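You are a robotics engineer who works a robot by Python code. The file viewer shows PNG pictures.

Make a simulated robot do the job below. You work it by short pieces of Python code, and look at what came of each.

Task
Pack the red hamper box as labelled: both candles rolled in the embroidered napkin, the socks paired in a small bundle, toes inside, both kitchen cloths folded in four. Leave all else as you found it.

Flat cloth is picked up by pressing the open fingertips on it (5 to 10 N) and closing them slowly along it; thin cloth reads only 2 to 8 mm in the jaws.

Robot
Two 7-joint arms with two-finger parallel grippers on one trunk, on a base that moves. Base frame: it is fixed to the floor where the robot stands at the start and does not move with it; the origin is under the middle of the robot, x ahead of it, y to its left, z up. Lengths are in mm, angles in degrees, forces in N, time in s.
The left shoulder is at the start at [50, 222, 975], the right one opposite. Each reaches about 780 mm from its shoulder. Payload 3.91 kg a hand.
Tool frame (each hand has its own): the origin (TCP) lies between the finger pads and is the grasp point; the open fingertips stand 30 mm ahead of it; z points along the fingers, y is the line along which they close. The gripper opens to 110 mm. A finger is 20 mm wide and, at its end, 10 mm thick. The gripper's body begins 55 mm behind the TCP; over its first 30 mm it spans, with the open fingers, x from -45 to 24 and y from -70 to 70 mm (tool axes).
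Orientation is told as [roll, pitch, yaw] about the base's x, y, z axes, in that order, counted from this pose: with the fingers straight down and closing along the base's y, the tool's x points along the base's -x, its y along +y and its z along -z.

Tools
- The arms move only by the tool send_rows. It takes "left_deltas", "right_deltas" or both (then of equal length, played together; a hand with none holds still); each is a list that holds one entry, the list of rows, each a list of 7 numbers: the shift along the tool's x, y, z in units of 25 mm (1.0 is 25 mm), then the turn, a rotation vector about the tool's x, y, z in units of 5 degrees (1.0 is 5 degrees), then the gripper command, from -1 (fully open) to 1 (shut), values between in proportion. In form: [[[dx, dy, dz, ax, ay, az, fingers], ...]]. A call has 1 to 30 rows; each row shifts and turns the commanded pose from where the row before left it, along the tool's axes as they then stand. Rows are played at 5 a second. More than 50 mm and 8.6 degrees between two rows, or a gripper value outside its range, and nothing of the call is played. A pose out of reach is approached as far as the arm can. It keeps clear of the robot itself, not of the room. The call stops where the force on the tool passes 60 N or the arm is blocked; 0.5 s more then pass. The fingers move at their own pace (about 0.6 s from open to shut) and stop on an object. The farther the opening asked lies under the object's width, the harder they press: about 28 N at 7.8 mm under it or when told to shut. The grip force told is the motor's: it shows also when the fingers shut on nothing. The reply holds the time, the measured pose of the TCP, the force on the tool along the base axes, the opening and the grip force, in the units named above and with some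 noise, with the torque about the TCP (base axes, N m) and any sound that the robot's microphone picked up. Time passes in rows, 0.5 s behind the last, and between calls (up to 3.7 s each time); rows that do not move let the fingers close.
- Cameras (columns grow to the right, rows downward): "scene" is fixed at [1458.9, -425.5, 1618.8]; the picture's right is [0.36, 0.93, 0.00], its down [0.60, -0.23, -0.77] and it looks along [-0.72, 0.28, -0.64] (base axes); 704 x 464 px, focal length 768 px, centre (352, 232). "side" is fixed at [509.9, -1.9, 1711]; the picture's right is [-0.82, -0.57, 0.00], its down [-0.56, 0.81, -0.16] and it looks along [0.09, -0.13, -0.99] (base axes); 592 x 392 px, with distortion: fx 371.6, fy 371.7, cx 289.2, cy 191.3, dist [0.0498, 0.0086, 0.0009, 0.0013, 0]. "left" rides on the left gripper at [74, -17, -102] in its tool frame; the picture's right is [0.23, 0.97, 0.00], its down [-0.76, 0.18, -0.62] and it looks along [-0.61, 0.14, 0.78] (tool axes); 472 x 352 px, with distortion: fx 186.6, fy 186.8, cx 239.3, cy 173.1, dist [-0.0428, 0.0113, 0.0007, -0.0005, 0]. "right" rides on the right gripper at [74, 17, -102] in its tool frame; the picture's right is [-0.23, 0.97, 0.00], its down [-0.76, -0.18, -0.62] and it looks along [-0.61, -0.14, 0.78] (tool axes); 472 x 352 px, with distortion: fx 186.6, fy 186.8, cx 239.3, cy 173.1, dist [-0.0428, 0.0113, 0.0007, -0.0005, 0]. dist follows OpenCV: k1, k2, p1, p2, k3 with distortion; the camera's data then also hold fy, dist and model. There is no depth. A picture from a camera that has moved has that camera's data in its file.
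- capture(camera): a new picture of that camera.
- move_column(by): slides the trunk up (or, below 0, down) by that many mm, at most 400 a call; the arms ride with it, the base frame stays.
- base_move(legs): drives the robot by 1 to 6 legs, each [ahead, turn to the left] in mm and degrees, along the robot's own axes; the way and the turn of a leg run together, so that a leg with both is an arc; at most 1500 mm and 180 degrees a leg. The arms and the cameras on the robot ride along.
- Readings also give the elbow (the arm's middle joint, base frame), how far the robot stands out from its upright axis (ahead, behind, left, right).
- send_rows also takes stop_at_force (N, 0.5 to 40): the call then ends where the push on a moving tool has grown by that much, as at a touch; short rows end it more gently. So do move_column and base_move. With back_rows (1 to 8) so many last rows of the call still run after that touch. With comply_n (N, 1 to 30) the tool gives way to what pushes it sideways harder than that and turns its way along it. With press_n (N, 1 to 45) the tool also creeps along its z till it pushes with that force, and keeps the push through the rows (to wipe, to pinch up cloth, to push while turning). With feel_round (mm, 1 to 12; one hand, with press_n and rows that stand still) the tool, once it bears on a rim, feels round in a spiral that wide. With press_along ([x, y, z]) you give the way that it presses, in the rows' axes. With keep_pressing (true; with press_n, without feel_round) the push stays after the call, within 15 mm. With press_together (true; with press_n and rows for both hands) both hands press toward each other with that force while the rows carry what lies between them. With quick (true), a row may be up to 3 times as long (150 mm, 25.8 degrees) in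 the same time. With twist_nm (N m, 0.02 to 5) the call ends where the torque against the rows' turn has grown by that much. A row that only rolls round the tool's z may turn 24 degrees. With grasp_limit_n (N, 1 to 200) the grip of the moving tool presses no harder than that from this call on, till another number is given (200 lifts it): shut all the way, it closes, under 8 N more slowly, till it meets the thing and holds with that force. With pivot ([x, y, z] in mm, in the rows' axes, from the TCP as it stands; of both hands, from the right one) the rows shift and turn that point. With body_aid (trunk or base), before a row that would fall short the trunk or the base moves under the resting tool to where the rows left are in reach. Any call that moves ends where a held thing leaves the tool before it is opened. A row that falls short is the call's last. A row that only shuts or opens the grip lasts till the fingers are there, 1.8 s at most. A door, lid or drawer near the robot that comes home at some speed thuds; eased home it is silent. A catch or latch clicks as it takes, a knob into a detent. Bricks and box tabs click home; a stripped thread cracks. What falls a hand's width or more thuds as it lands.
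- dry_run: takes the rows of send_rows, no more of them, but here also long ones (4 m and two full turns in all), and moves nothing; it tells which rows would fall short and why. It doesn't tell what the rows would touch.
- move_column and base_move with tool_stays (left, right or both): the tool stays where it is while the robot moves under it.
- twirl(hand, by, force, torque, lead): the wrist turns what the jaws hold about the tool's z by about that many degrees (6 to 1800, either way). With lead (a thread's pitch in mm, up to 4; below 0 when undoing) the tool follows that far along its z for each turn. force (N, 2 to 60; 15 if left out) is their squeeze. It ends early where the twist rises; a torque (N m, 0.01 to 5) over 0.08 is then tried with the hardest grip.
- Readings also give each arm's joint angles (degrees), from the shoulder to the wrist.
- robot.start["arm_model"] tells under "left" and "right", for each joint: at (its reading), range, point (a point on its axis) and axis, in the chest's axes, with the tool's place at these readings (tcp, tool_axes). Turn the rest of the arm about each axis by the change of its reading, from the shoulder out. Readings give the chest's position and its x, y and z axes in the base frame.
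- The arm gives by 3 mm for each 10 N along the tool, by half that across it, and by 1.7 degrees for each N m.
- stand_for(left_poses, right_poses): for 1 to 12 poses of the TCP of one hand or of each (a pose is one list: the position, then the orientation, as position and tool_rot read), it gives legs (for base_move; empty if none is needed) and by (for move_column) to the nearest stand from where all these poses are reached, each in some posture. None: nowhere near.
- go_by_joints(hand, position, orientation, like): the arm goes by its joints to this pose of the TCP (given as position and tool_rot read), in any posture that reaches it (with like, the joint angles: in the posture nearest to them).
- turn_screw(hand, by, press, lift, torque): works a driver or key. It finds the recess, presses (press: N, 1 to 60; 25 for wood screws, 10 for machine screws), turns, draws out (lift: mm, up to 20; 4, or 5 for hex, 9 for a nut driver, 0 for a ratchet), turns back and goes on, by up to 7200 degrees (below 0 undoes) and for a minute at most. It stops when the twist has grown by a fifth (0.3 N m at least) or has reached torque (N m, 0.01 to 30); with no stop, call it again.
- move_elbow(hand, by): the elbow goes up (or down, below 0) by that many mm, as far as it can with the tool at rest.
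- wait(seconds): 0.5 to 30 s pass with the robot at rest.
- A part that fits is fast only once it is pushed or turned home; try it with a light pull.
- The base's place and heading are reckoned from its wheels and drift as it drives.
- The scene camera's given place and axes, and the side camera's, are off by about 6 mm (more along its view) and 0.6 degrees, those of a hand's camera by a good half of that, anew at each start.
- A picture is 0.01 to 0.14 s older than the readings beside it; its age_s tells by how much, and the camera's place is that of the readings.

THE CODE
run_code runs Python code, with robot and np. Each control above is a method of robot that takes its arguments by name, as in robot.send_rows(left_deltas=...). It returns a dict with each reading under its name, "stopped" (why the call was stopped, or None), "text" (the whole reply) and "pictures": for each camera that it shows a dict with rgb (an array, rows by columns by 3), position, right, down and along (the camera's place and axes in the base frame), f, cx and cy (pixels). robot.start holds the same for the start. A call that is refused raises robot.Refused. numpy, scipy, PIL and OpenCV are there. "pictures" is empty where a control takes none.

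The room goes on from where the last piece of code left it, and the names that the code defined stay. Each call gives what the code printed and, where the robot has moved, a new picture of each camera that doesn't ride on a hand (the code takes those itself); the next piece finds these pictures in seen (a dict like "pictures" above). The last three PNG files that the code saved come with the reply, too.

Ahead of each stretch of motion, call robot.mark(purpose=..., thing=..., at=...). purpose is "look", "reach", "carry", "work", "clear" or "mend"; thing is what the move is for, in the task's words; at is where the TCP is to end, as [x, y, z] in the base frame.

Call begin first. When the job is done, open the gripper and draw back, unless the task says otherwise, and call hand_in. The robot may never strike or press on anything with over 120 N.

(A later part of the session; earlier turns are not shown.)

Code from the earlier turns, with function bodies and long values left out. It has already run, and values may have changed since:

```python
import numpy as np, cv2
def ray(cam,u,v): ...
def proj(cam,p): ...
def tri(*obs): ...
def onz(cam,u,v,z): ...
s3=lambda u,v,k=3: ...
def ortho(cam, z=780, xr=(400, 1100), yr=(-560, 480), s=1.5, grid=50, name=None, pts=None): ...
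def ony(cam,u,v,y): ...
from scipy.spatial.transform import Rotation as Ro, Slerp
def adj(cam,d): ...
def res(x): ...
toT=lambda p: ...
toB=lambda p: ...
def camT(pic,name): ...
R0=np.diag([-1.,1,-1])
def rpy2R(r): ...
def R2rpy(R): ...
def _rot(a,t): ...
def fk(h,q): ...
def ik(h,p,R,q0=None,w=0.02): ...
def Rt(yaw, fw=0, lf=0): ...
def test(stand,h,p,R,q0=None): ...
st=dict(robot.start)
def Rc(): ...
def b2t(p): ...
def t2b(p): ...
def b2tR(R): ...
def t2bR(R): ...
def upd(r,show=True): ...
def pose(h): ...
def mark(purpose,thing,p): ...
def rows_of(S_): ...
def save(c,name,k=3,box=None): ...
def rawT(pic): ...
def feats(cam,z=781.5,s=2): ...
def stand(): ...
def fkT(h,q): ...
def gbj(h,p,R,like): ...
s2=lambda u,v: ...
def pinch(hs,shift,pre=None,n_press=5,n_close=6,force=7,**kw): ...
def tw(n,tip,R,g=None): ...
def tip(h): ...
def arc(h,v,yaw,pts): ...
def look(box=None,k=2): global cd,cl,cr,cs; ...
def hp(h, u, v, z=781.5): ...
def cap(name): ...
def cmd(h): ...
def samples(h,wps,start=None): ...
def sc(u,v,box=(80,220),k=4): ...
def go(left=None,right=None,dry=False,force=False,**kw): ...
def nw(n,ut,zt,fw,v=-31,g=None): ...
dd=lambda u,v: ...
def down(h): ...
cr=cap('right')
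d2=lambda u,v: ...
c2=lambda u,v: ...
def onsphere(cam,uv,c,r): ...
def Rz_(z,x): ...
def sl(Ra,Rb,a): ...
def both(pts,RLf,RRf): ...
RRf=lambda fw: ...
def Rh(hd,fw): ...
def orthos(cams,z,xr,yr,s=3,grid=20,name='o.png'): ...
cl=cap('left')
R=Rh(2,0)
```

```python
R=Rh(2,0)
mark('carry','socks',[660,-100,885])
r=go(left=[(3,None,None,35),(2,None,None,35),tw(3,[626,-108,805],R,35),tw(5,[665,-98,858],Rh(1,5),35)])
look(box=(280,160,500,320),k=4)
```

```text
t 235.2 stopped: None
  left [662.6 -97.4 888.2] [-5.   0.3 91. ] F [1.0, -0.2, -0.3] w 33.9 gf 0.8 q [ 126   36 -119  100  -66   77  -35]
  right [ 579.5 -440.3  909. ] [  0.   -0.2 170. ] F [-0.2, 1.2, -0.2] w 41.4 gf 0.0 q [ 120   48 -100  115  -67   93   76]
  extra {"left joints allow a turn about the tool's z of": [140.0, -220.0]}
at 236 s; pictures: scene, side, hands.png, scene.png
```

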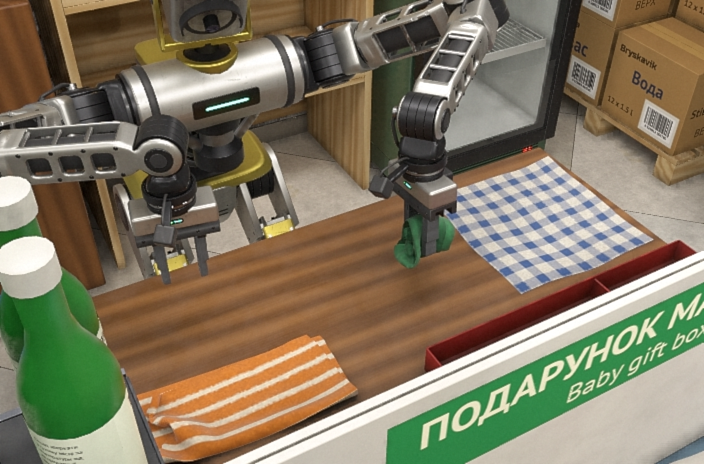

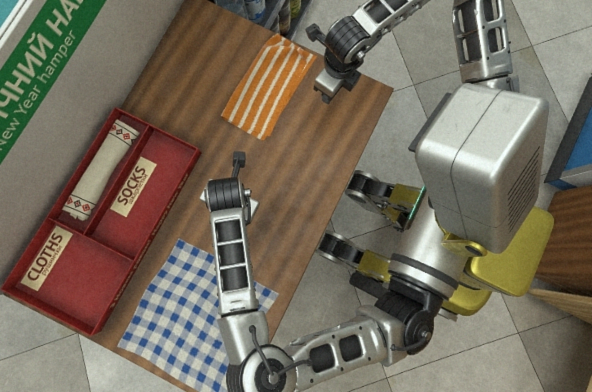

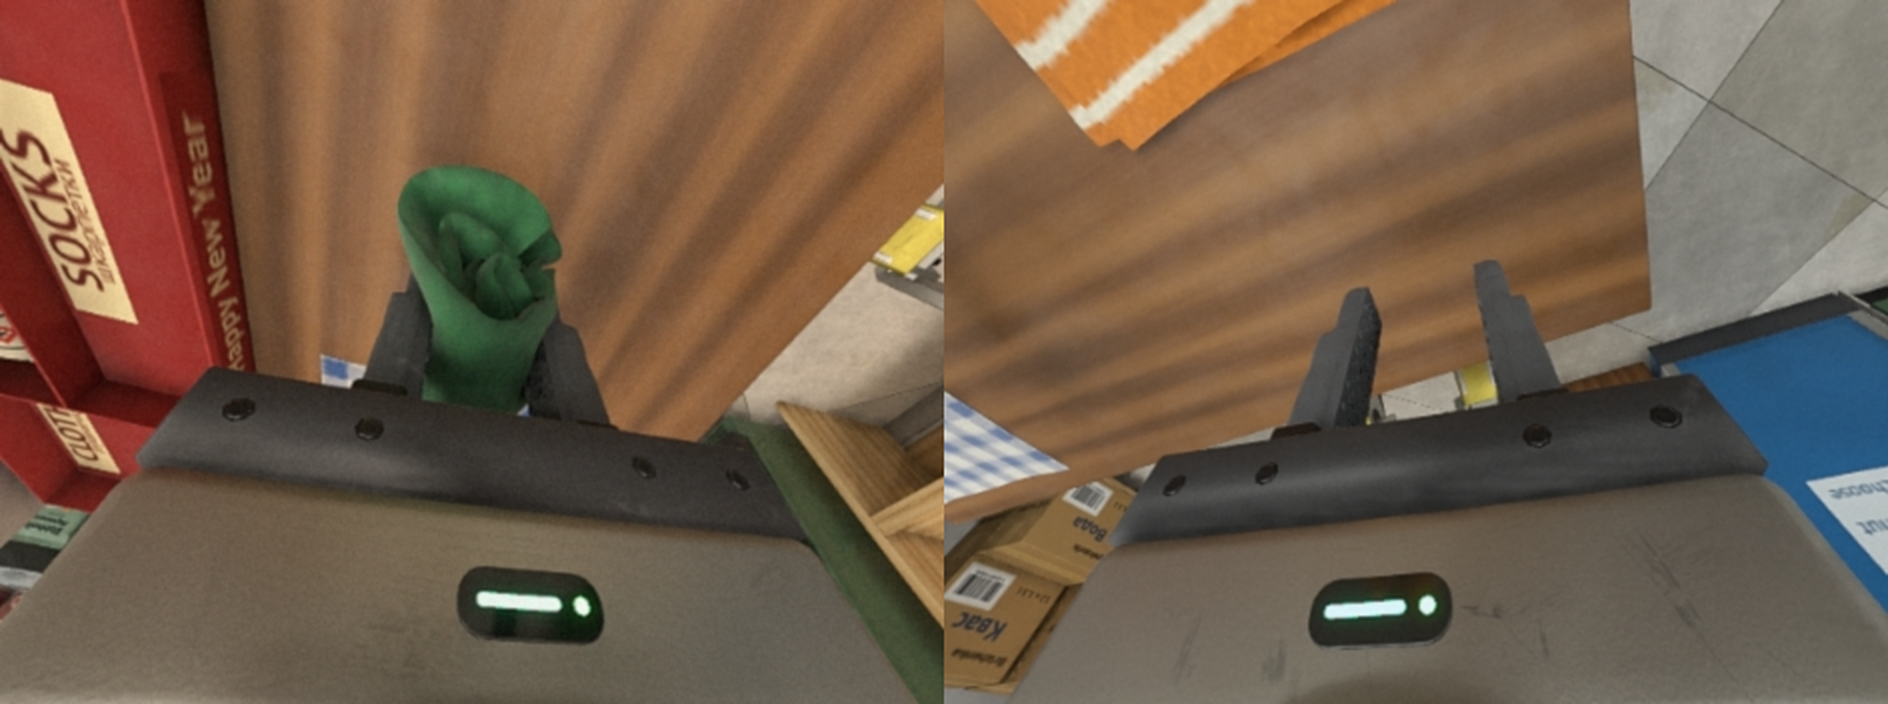

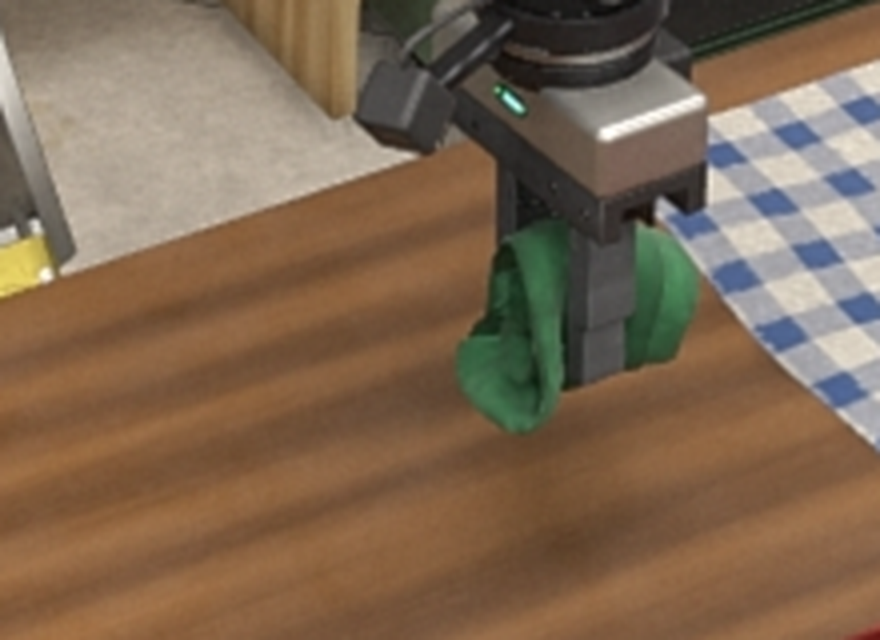

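```python
Rp=Rh(0,25)
mark('carry','socks',[887,-40,826])
W=[tw(5,[790,-65,872],Rh(0,16),35),tw(5,[895,-42,866],Rp,35),tw(3,[912,-40,830],Rp,35),tw(4,[900,-40,799],Rp,35)]
r=go(left=W)
look(box=(400,200,704,440),k=3)
```

```text
t 239.4 stopped: None
  left [887.5 -39.3 825.6] [-25.   -0.2  90.3] F [0.2, 0.4, 0.2] w 33.9 gf 1.0 q [ 103   21 -117   48  -77   59  -64]
  right [ 579.5 -440.3  909. ] [  0.   -0.2 170. ] F [-0.6, 1.1, -0.2] w 41.4 gf 0.0 q [ 120   48 -100  115  -67   93   76]
  extra {"left joints allow a turn about the tool's z of": [100.0, -240.0]}
at 239 s; pictures: scene, side, hands.png, scene.png
```

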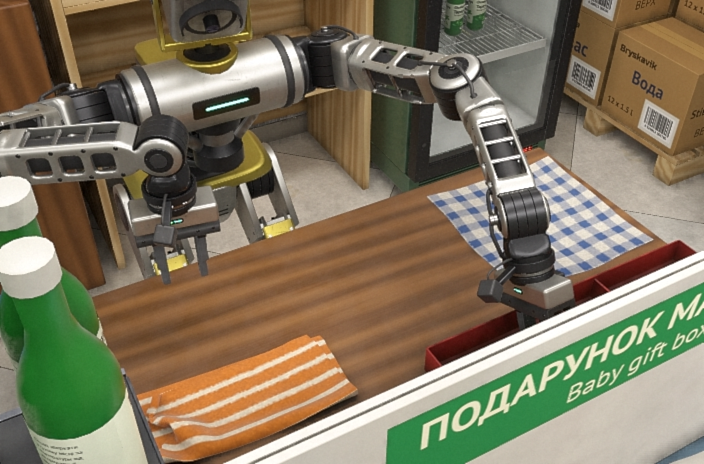

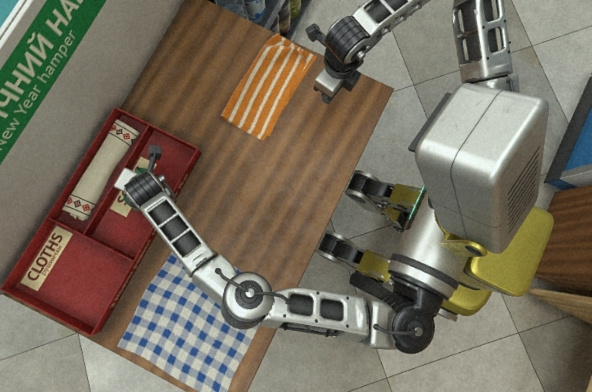

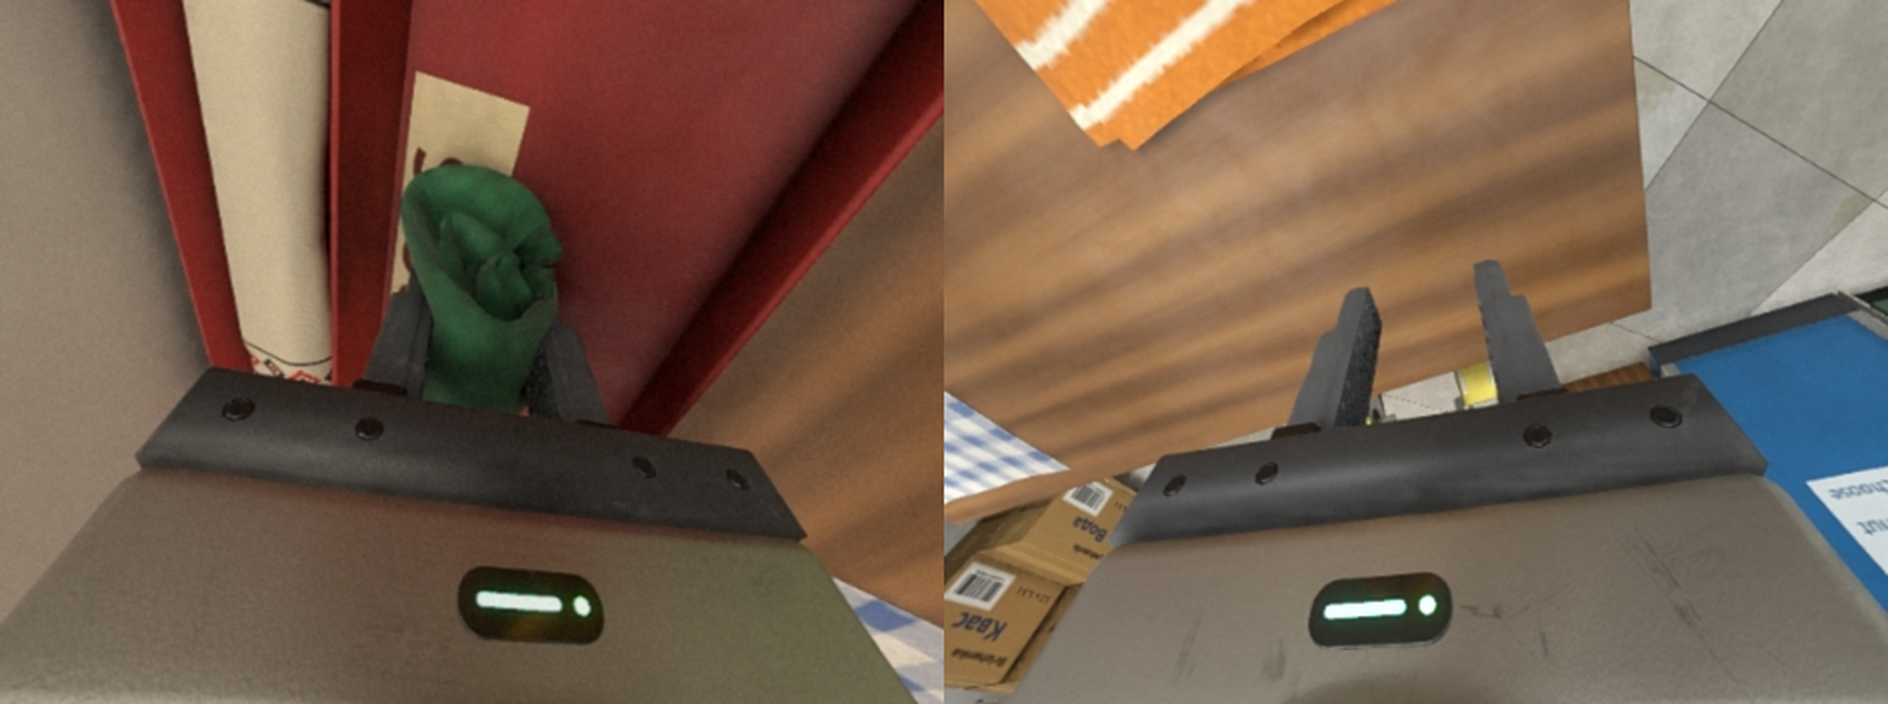

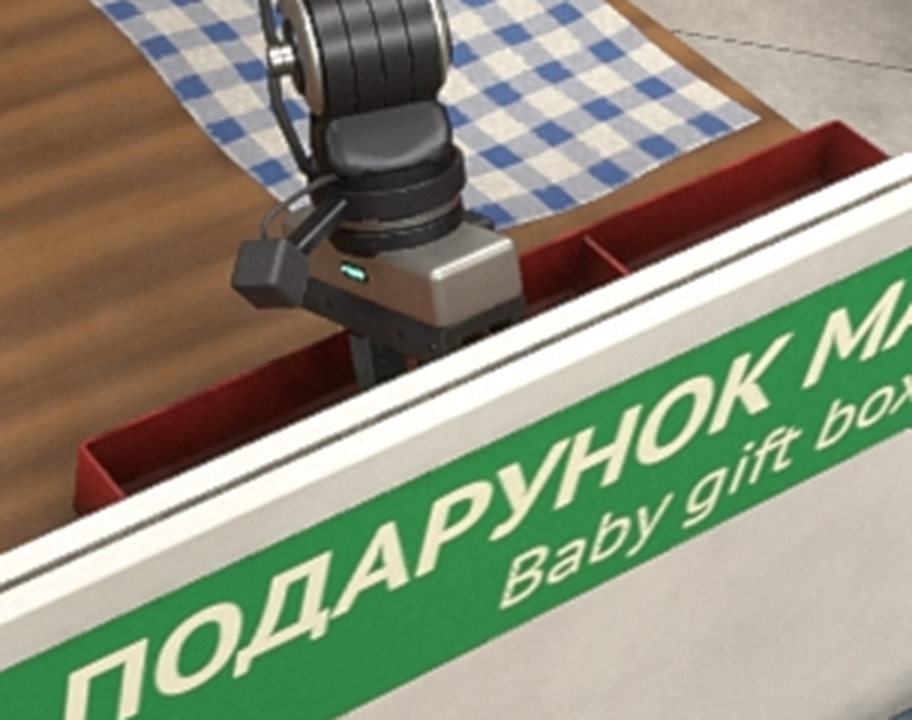

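```python
mark('clear','socks',[845,-40,915])
W=[tw(5,[899,-40,807],Rp,70),(1,None,None,70),tw(4,[882,-40,852],Rp,74),tw(3,[860,-40,890],Rp,74)]
r=go(left=W)
look(box=(400,200,704,440),k=3)
```

```text
t 242.4 stopped: None
  left [846.8 -40.5 917.8] [-25.   -0.2  89.9] F [0.3, 0.2, 0.1] w 72.8 gf 0.0 q [ 116   27 -118   62  -75   67  -59]
  right [ 579.5 -440.4  909. ] [  0.   -0.2 170. ] F [-0.5, 1.1, -0.3] w 41.4 gf 0.1 q [ 120   48 -100  115  -67   93   76]
  extra {"left joints allow a turn about the tool's z of": [110.0, -240.0]}
at 242 s; pictures: scene, side, hands.png, scene.png
```

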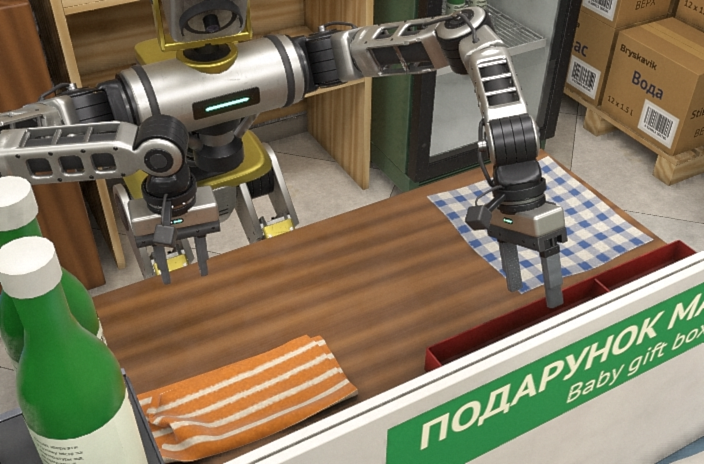

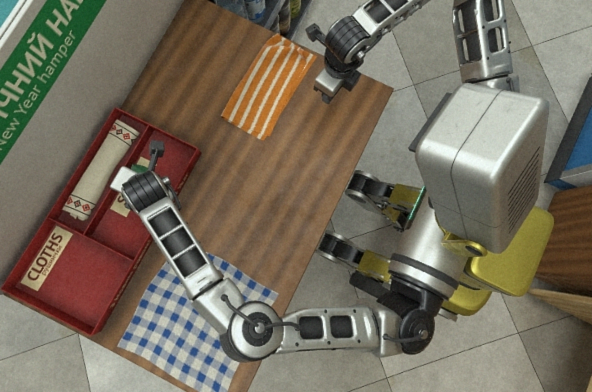

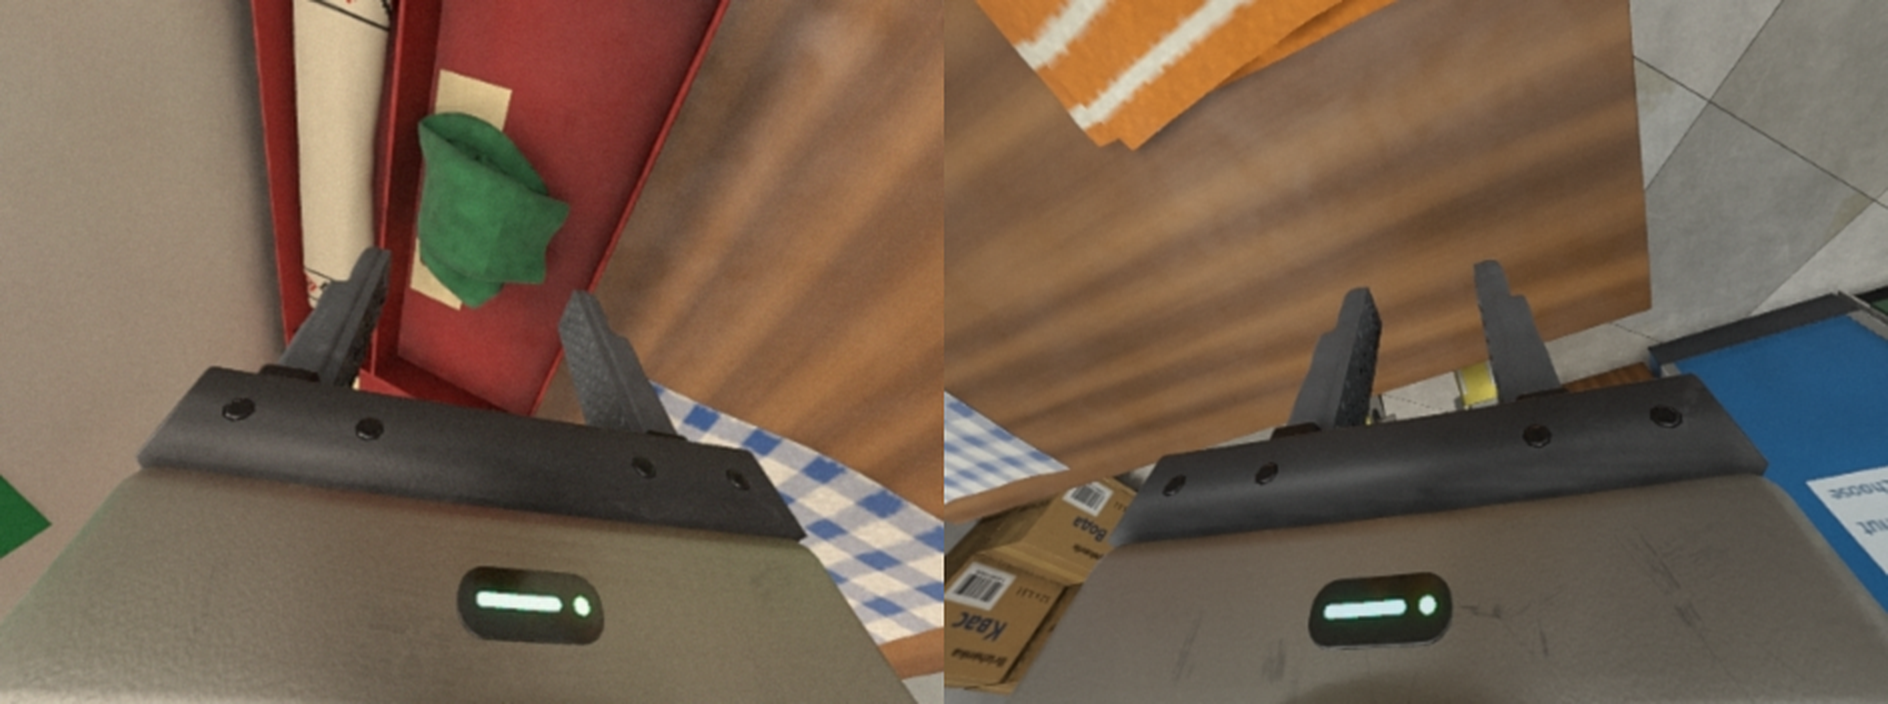

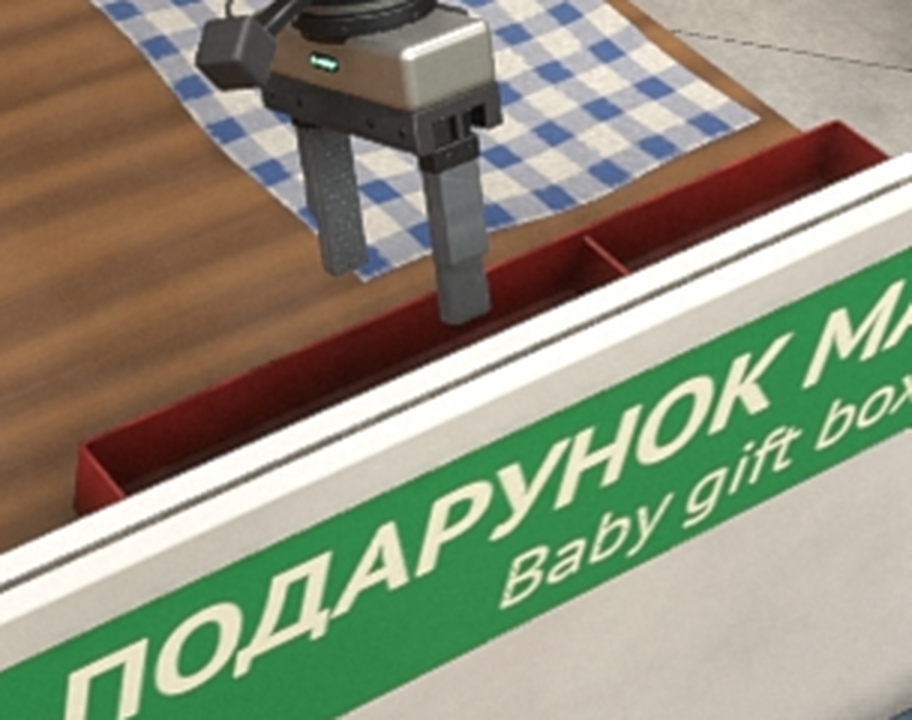

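```python
look()
ortho(cl,805,(800,1000),(-140,60),s=4,grid=20,name='o1.png')
orthos([cs,cd],782,(640,860),(-580,-260),s=3,grid=20,name='o2.png')
orthos([cs,cd],781.5,(440,840),(-10,350),s=2.5,grid=20,name='o3.png')
```

```text
at 242 s; pictures: o1.png, o2.png, o3.png
```

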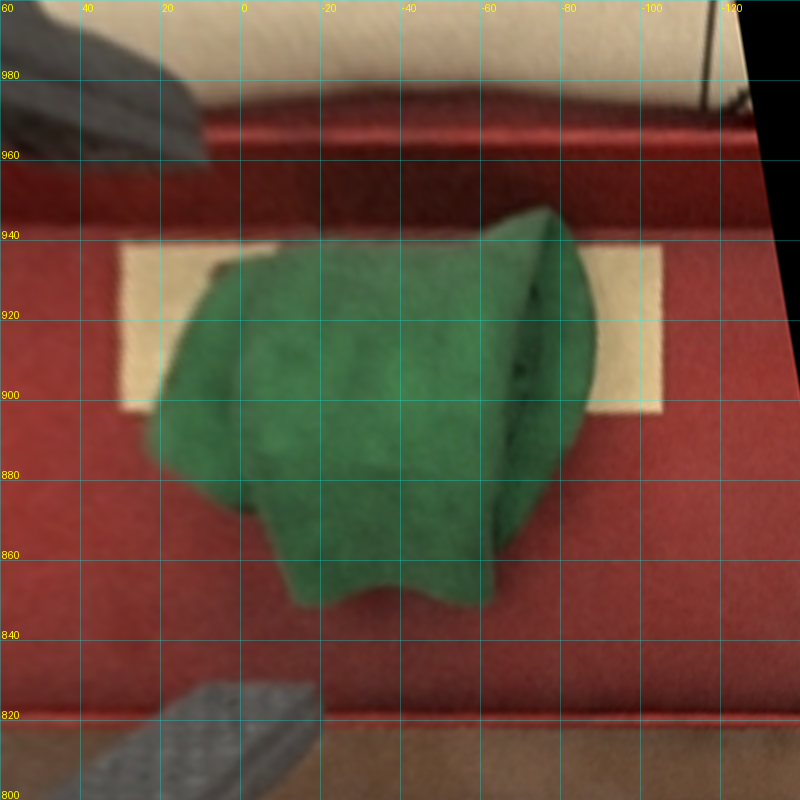

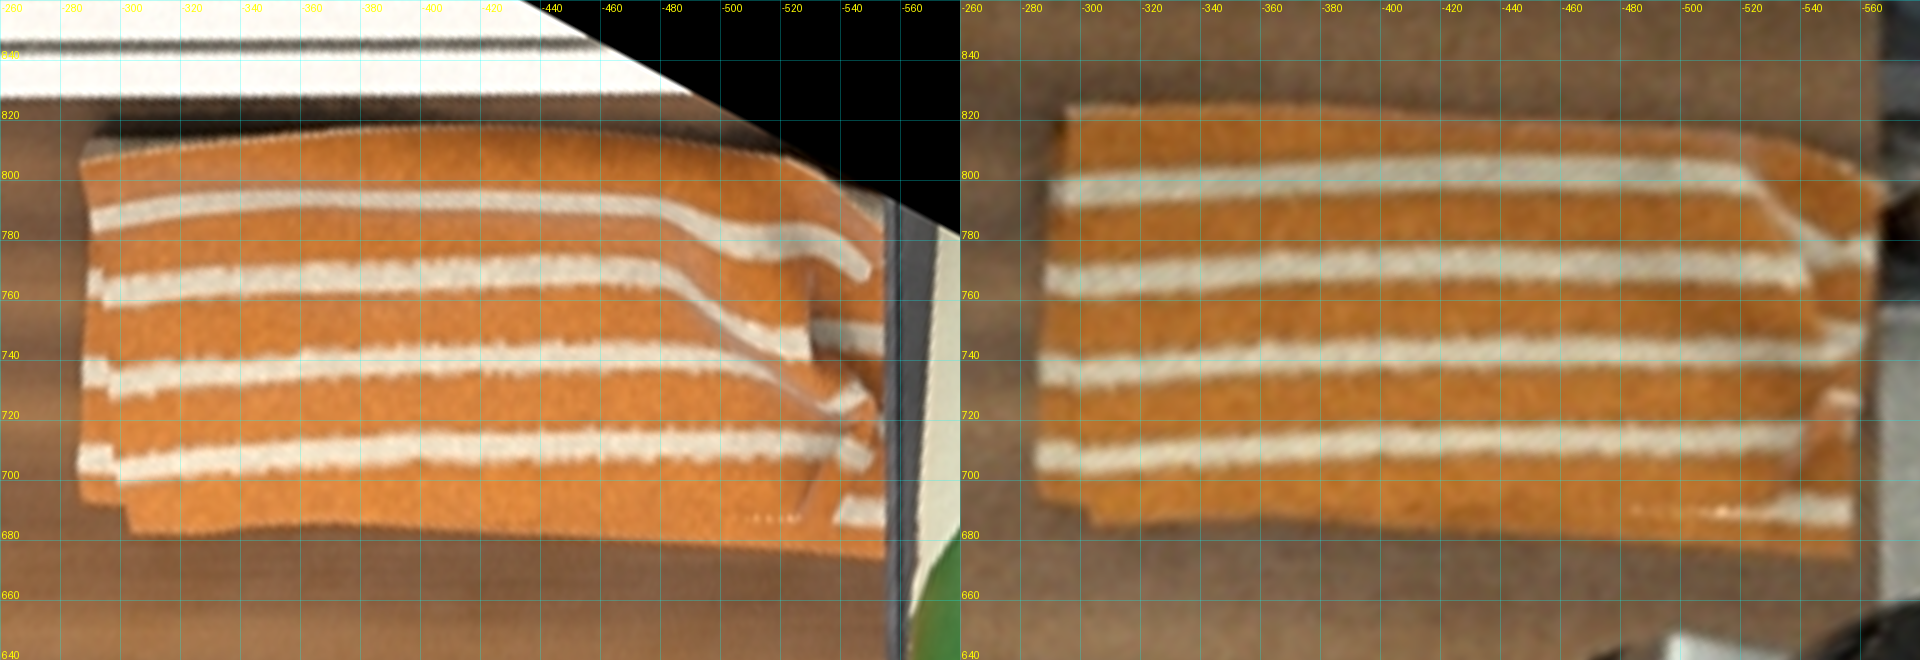

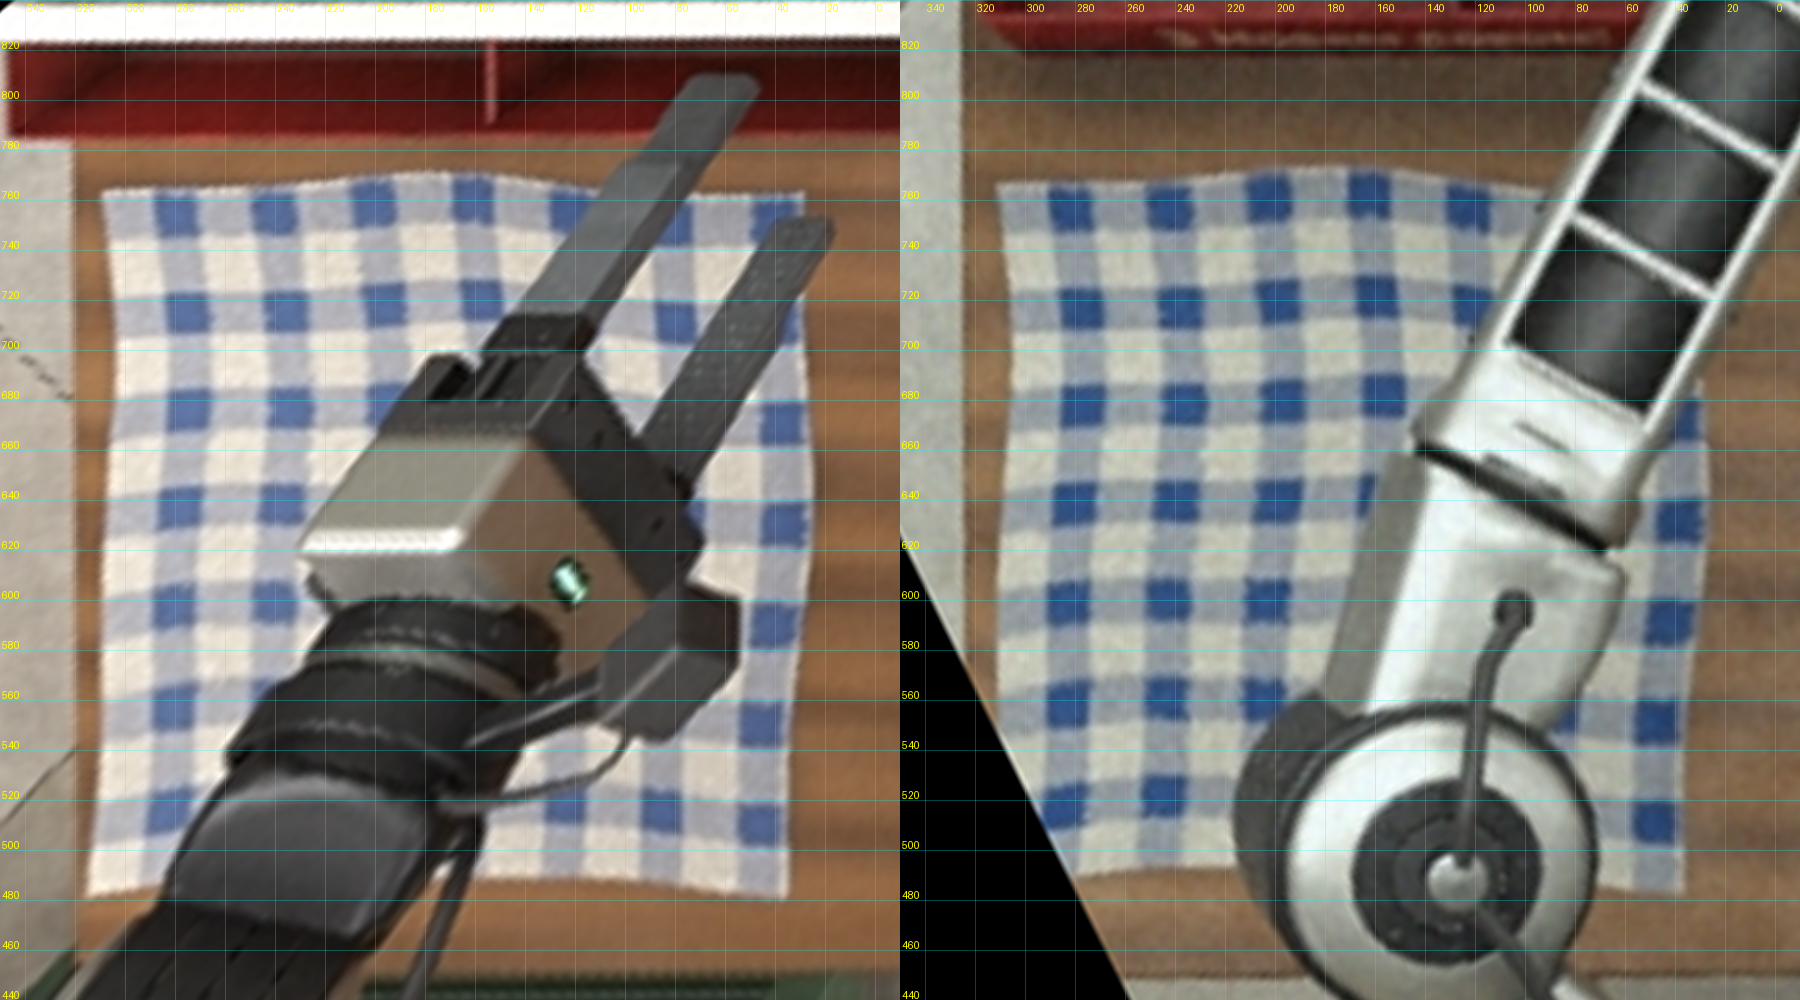

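```python
def Rax(a,d): return Ro.from_euler(a,d,degrees=True).as_matrix()
def pair(c,th,fw,aL,aR,d,yL=90,yR=90):
    Z=Rax('z',th);c=np.array(c,float)
    RL=Z@Rax('y',-fw)@Rax('x',-aL)@Rax('z',yL)@R0
    RR=Z@Rax('y',-fw)@Rax('x',aR)@Rax('z',yR)@R0
    return (c+Z@[0,d/2,0],RL),(c-Z@[0,d/2,0],RR)
qL=np.array(st['left_joint angles']);qR=np.array(st['right_joint angles'])
def tp(S,P,q=None):
    (a,RL),(b,RR)=P
    l=test(S,'left',a-30*RL[:,2],RL,q[0] if q else qL);r=test(S,'right',b-30*RR[:,2],RR,q[1] if q else qR)
    print(' L',*l,'\n R',*r);return l[0],r[0]
S=stand()
print([ (j['range']) for j in robot.start['arm_model']['left']['joints']] if 'joints' in robot.start['arm_model']['left'] else robot.start['arm_model']['left'].keys())
q=tp(S,pair([753,-425,785],90,0,35,5,92))
q=tp(S,pair([720,-400,960],70,5,30,10,92),q)
q=tp(S,pair([680,-330,960],40,10,25,15,92),q)
q=tp(S,pair([660,-263,960],0,20,22,18,92),q)
for S2 in [(328,70,0,1000),(328,50,8,1000),(335,30,12,1000)]:
    print(S2)
    q2=tp(S2,pair([1025,206,905],0,42,22,18,92),q)
    q2=tp(S2,pair([885,206,800],0,22,22,18,92),q2)
print({k:v for k,v in st.items() if 'stand' in k or 'out' in k})
```

```text
dict_keys(['at', 'range', 'point', 'axis', 'slides', 'tcp', 'tool_axes'])
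 L [ 109.  -20. -114.   70.  -99.   68.   94.] 0.0 [ 517. -159. 1057.] 
 R [  98.   13. -105.   40.  -73.   92.   26.] 0.0 [ 550. -532. 1010.]
 L [124.  -4. -95.  78. -84.  80.  62.] 0.0 [ 503.  -81. 1137.] 
 R [113.  12. -99.  33. -63. 111.  45.] 0.0 [ 530. -529. 1088.]
 L [121.  18. -90.  99. -81.  78.  30.] 0.0 [ 504.   35. 1122.] 
 R [117.  28. -98.  70. -54.  92.  93.] 0.0 [ 500. -608. 1098.]
 L [113.  37. -84. 105. -77.  76. -23.] 0.0 [ 484.  123. 1075.] 
 R [ 128.   34. -101.  104.  -69.   69.  156.] 0.0 [ 463. -636. 1130.]
(328, 70, 0, 1000)
 L [ 95.  37. -87.  65. -86.  50. -71.] 0.0 [ 628.  454. 1022.] 
 R [ 104.   -8. -109.   39.  -83.   46.  134.] 0.0 [ 664.  -94. 1062.]
 L [ 91.  51. -94.  93. -86.  57. -54.] 0.0 [ 581.  511. 1003.] 
 R [ 105.    3. -114.   73.  -82.   48.  158.] 0.0 [ 668. -149. 1072.]
(328, 50, 8, 1000)
 L [ 93.  22. -84.  50. -82.  52. -82.] 0.0 [ 613.  411. 1018.] 
 R [ 107.    4. -113.   52.  -89.   45.  147.] 0.0 [ 693. -123. 1080.]
 L [ 90.  40. -92.  83. -83.  58. -61.] 0.0 [562. 484. 998.] 
 R [ 107.   11. -116.   80.  -87.   48.  166.] 0.0 [ 696. -161. 1079.]
(335, 30, 12, 1000)
 L [ 93.  17. -82.  43. -80.  54. -88.] 0.0 [ 607.  385. 1017.] 
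 R [ 109.    7. -114.   58.  -93.   46.  154.] 0.0 [ 712. -138. 1088.]
 L [ 89.  36. -90.  79. -81.  60. -66.] 0.0 [552. 466. 995.] 
 R [ 117.    8. -130.   84.  -77.   38.  170.] 0.0 [ 700. -144. 1122.]
{'stands out': [700.0, 290.0, 410.0, 500.0], "left joints allow a turn about the tool's z of": [110.0, -240.0], "right joints allow a turn about the tool's z of": [100.0, -250.0], 'left hand out of reach, approached as far as the arm can': 'row 12 (row 12: joint 2 at its end (1 is at the shoulder); short by 4.0 mm and 0.0 degrees)'}
at 242 s; pictures: none, as the robot has not moved
```

```python
print(robot.start['arm_model']['left']['range']);print(robot.start['arm_model']['right']['range'])
(a,RL),(b,RR)=pair([753,-426,800],90,0,35,5,92)
WL=[tw(6,[760,-150,900],Rt(120,28),60),tw(6,[700,-310,880],Rt(158,33),56),tw(4,a+[-6,8,35],RL,56),tw(3,a,RL,56)]
WR=[tw(7,[770,-432,870],Rt(178,0),56),tw(6,b+[0,0,25],RR,56),tw(6,b,RR,56)]
go(left=WL,right=WR,dry=True)
print(a,b)
```

```text
[[-66.0, 170.0], [-23.0, 147.0], [-147.0, 147.0], [2.0, 144.0], [-164.0, 164.0], [-115.0, 115.0], [-172.0, 172.0]]
[[-66.0, 170.0], [-23.0, 147.0], [-147.0, 147.0], [2.0, 144.0], [-164.0, 164.0], [-115.0, 115.0], [-172.0, 172.0]]
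every row is in reach
[ 707. -426.  800.] [ 799. -426.  800.]
at 242 s; pictures: scene, side
```

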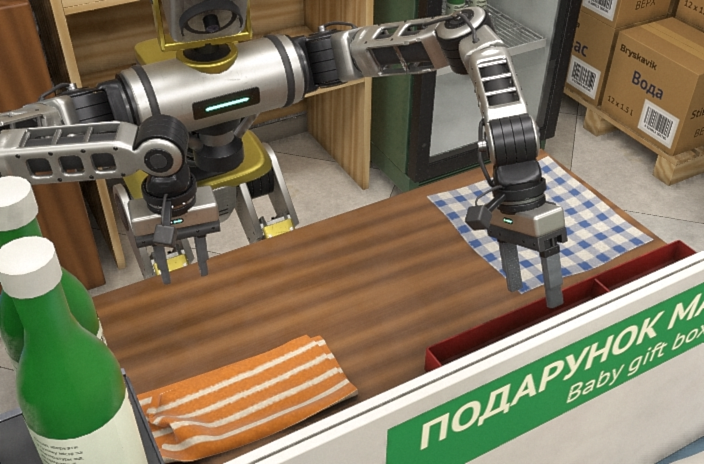

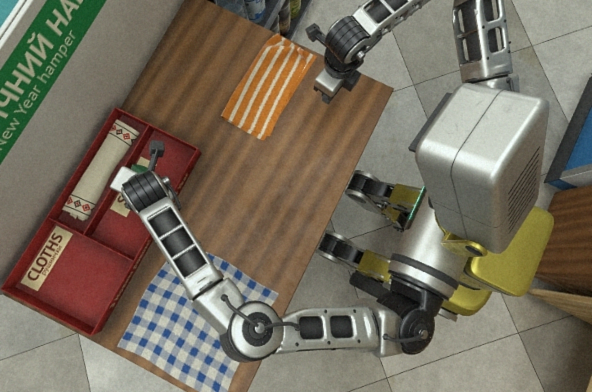

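```python
mark('reach','orange kitchen cloth',a-30*RL[:,2])
r=go(left=WL,right=WR)
look(box=(80,220,400,464),k=4)
```

```text
t 246.6 stopped: None
  left [ 689.1 -426.4  825.6] [  0.3  34.8 179.9] F [0.1, 1.0, 1.1] w 57.0 gf 0.0 q [ 111  -20 -113   70  -96   68   93]
  right [ 801.8 -426.   830.5] [  0.   -4.8 180. ] F [-0.5, -0.3, 0.6] w 55.7 gf 0.0 q [  98   13 -102   39  -75   94   26]
  extra {"left joints allow a turn about the tool's z of": [260.0, -80.0], "right joints allow a turn about the tool's z of": [150.0, -190.0]}
at 247 s; pictures: scene, side, hands.png, scene.png
```

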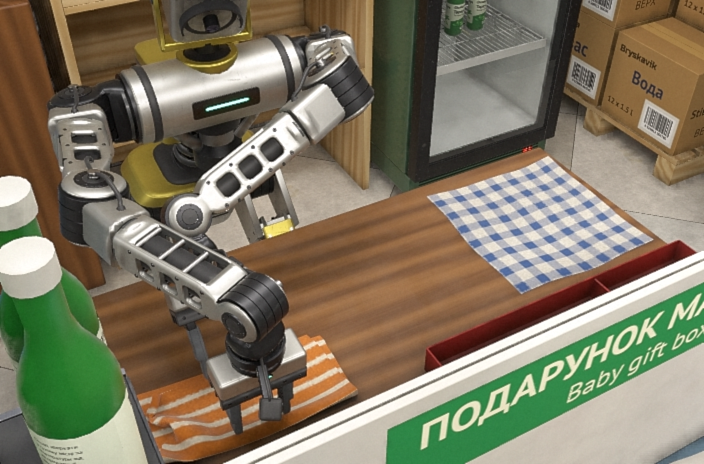

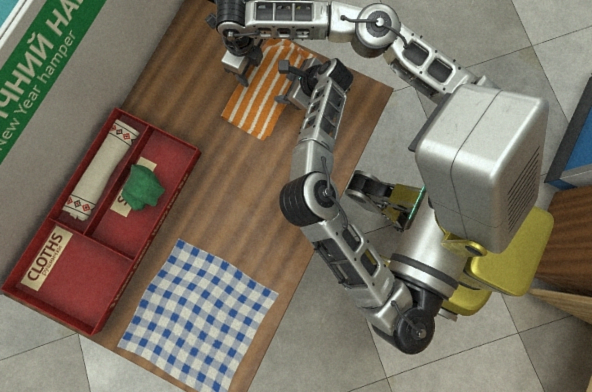

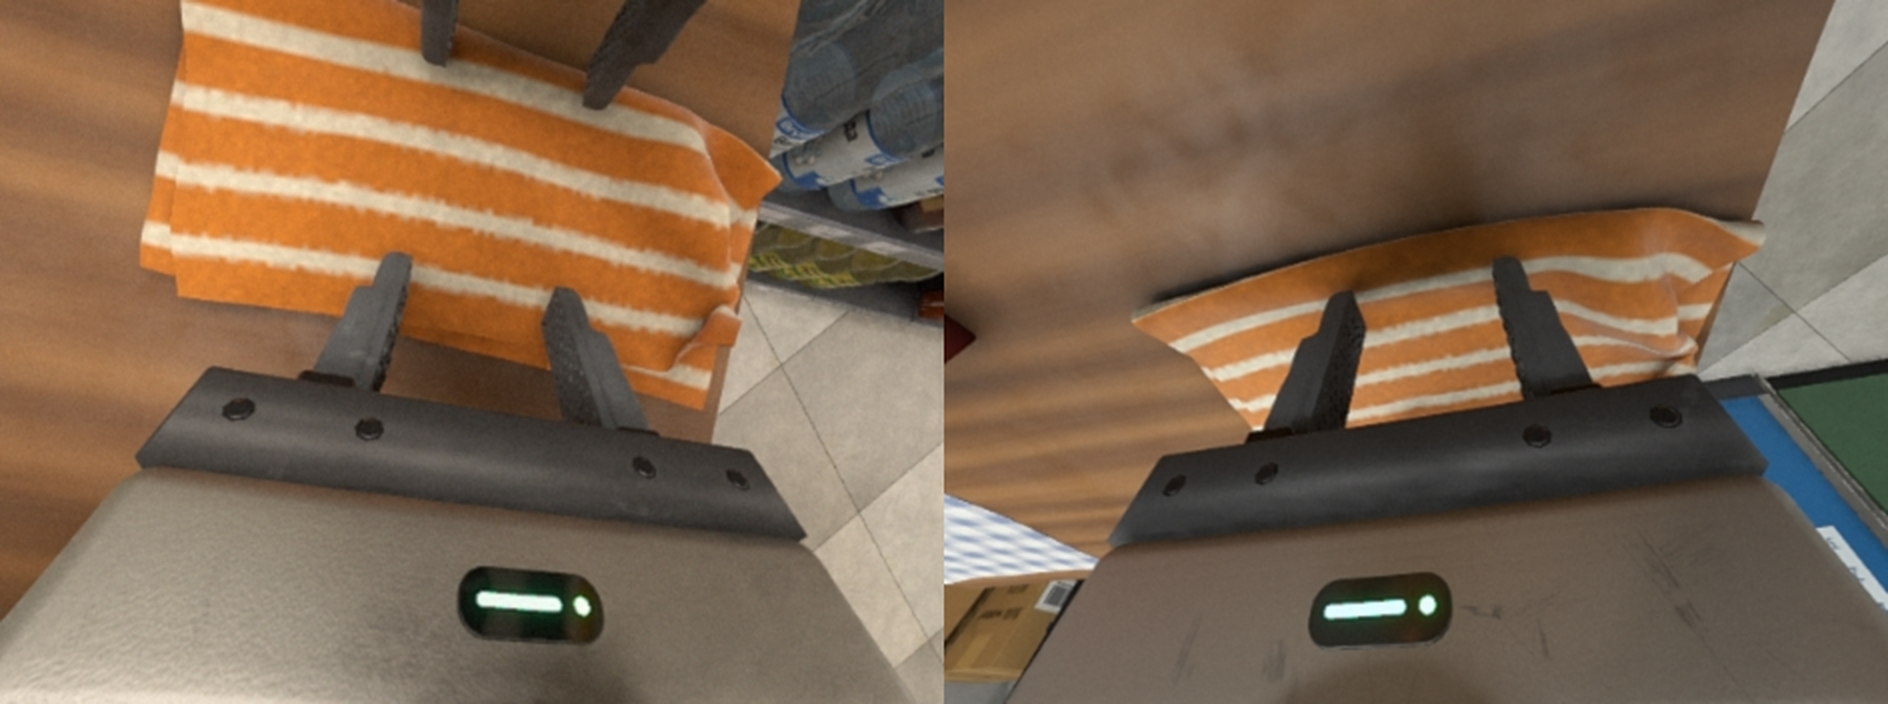

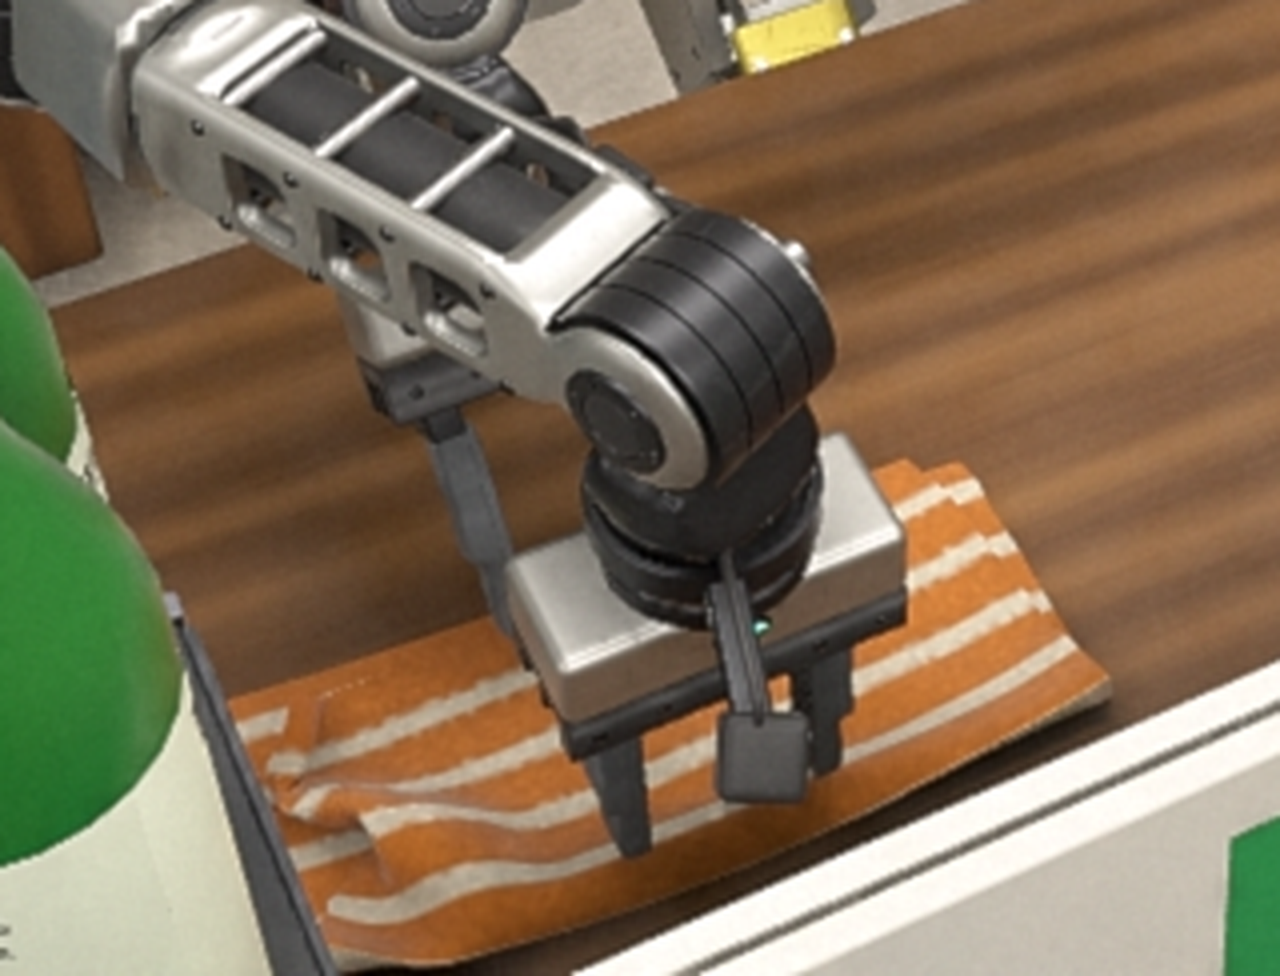

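```python
save(cl,'a.png',8,(300,40,410,220))
save(cr,'b.png',8,(300,90,430,200))
orthos([cl,cr],783,(660,850),(-580,-270),s=3,grid=20,name='o2.png')
print(tip('left'),tip('right'))
```

```text
[ 706.25465566 -426.63132833  800.96586141] [ 799.26662532 -426.03858297  800.60521422]
at 247 s; pictures: a.png, b.png, o2.png
```

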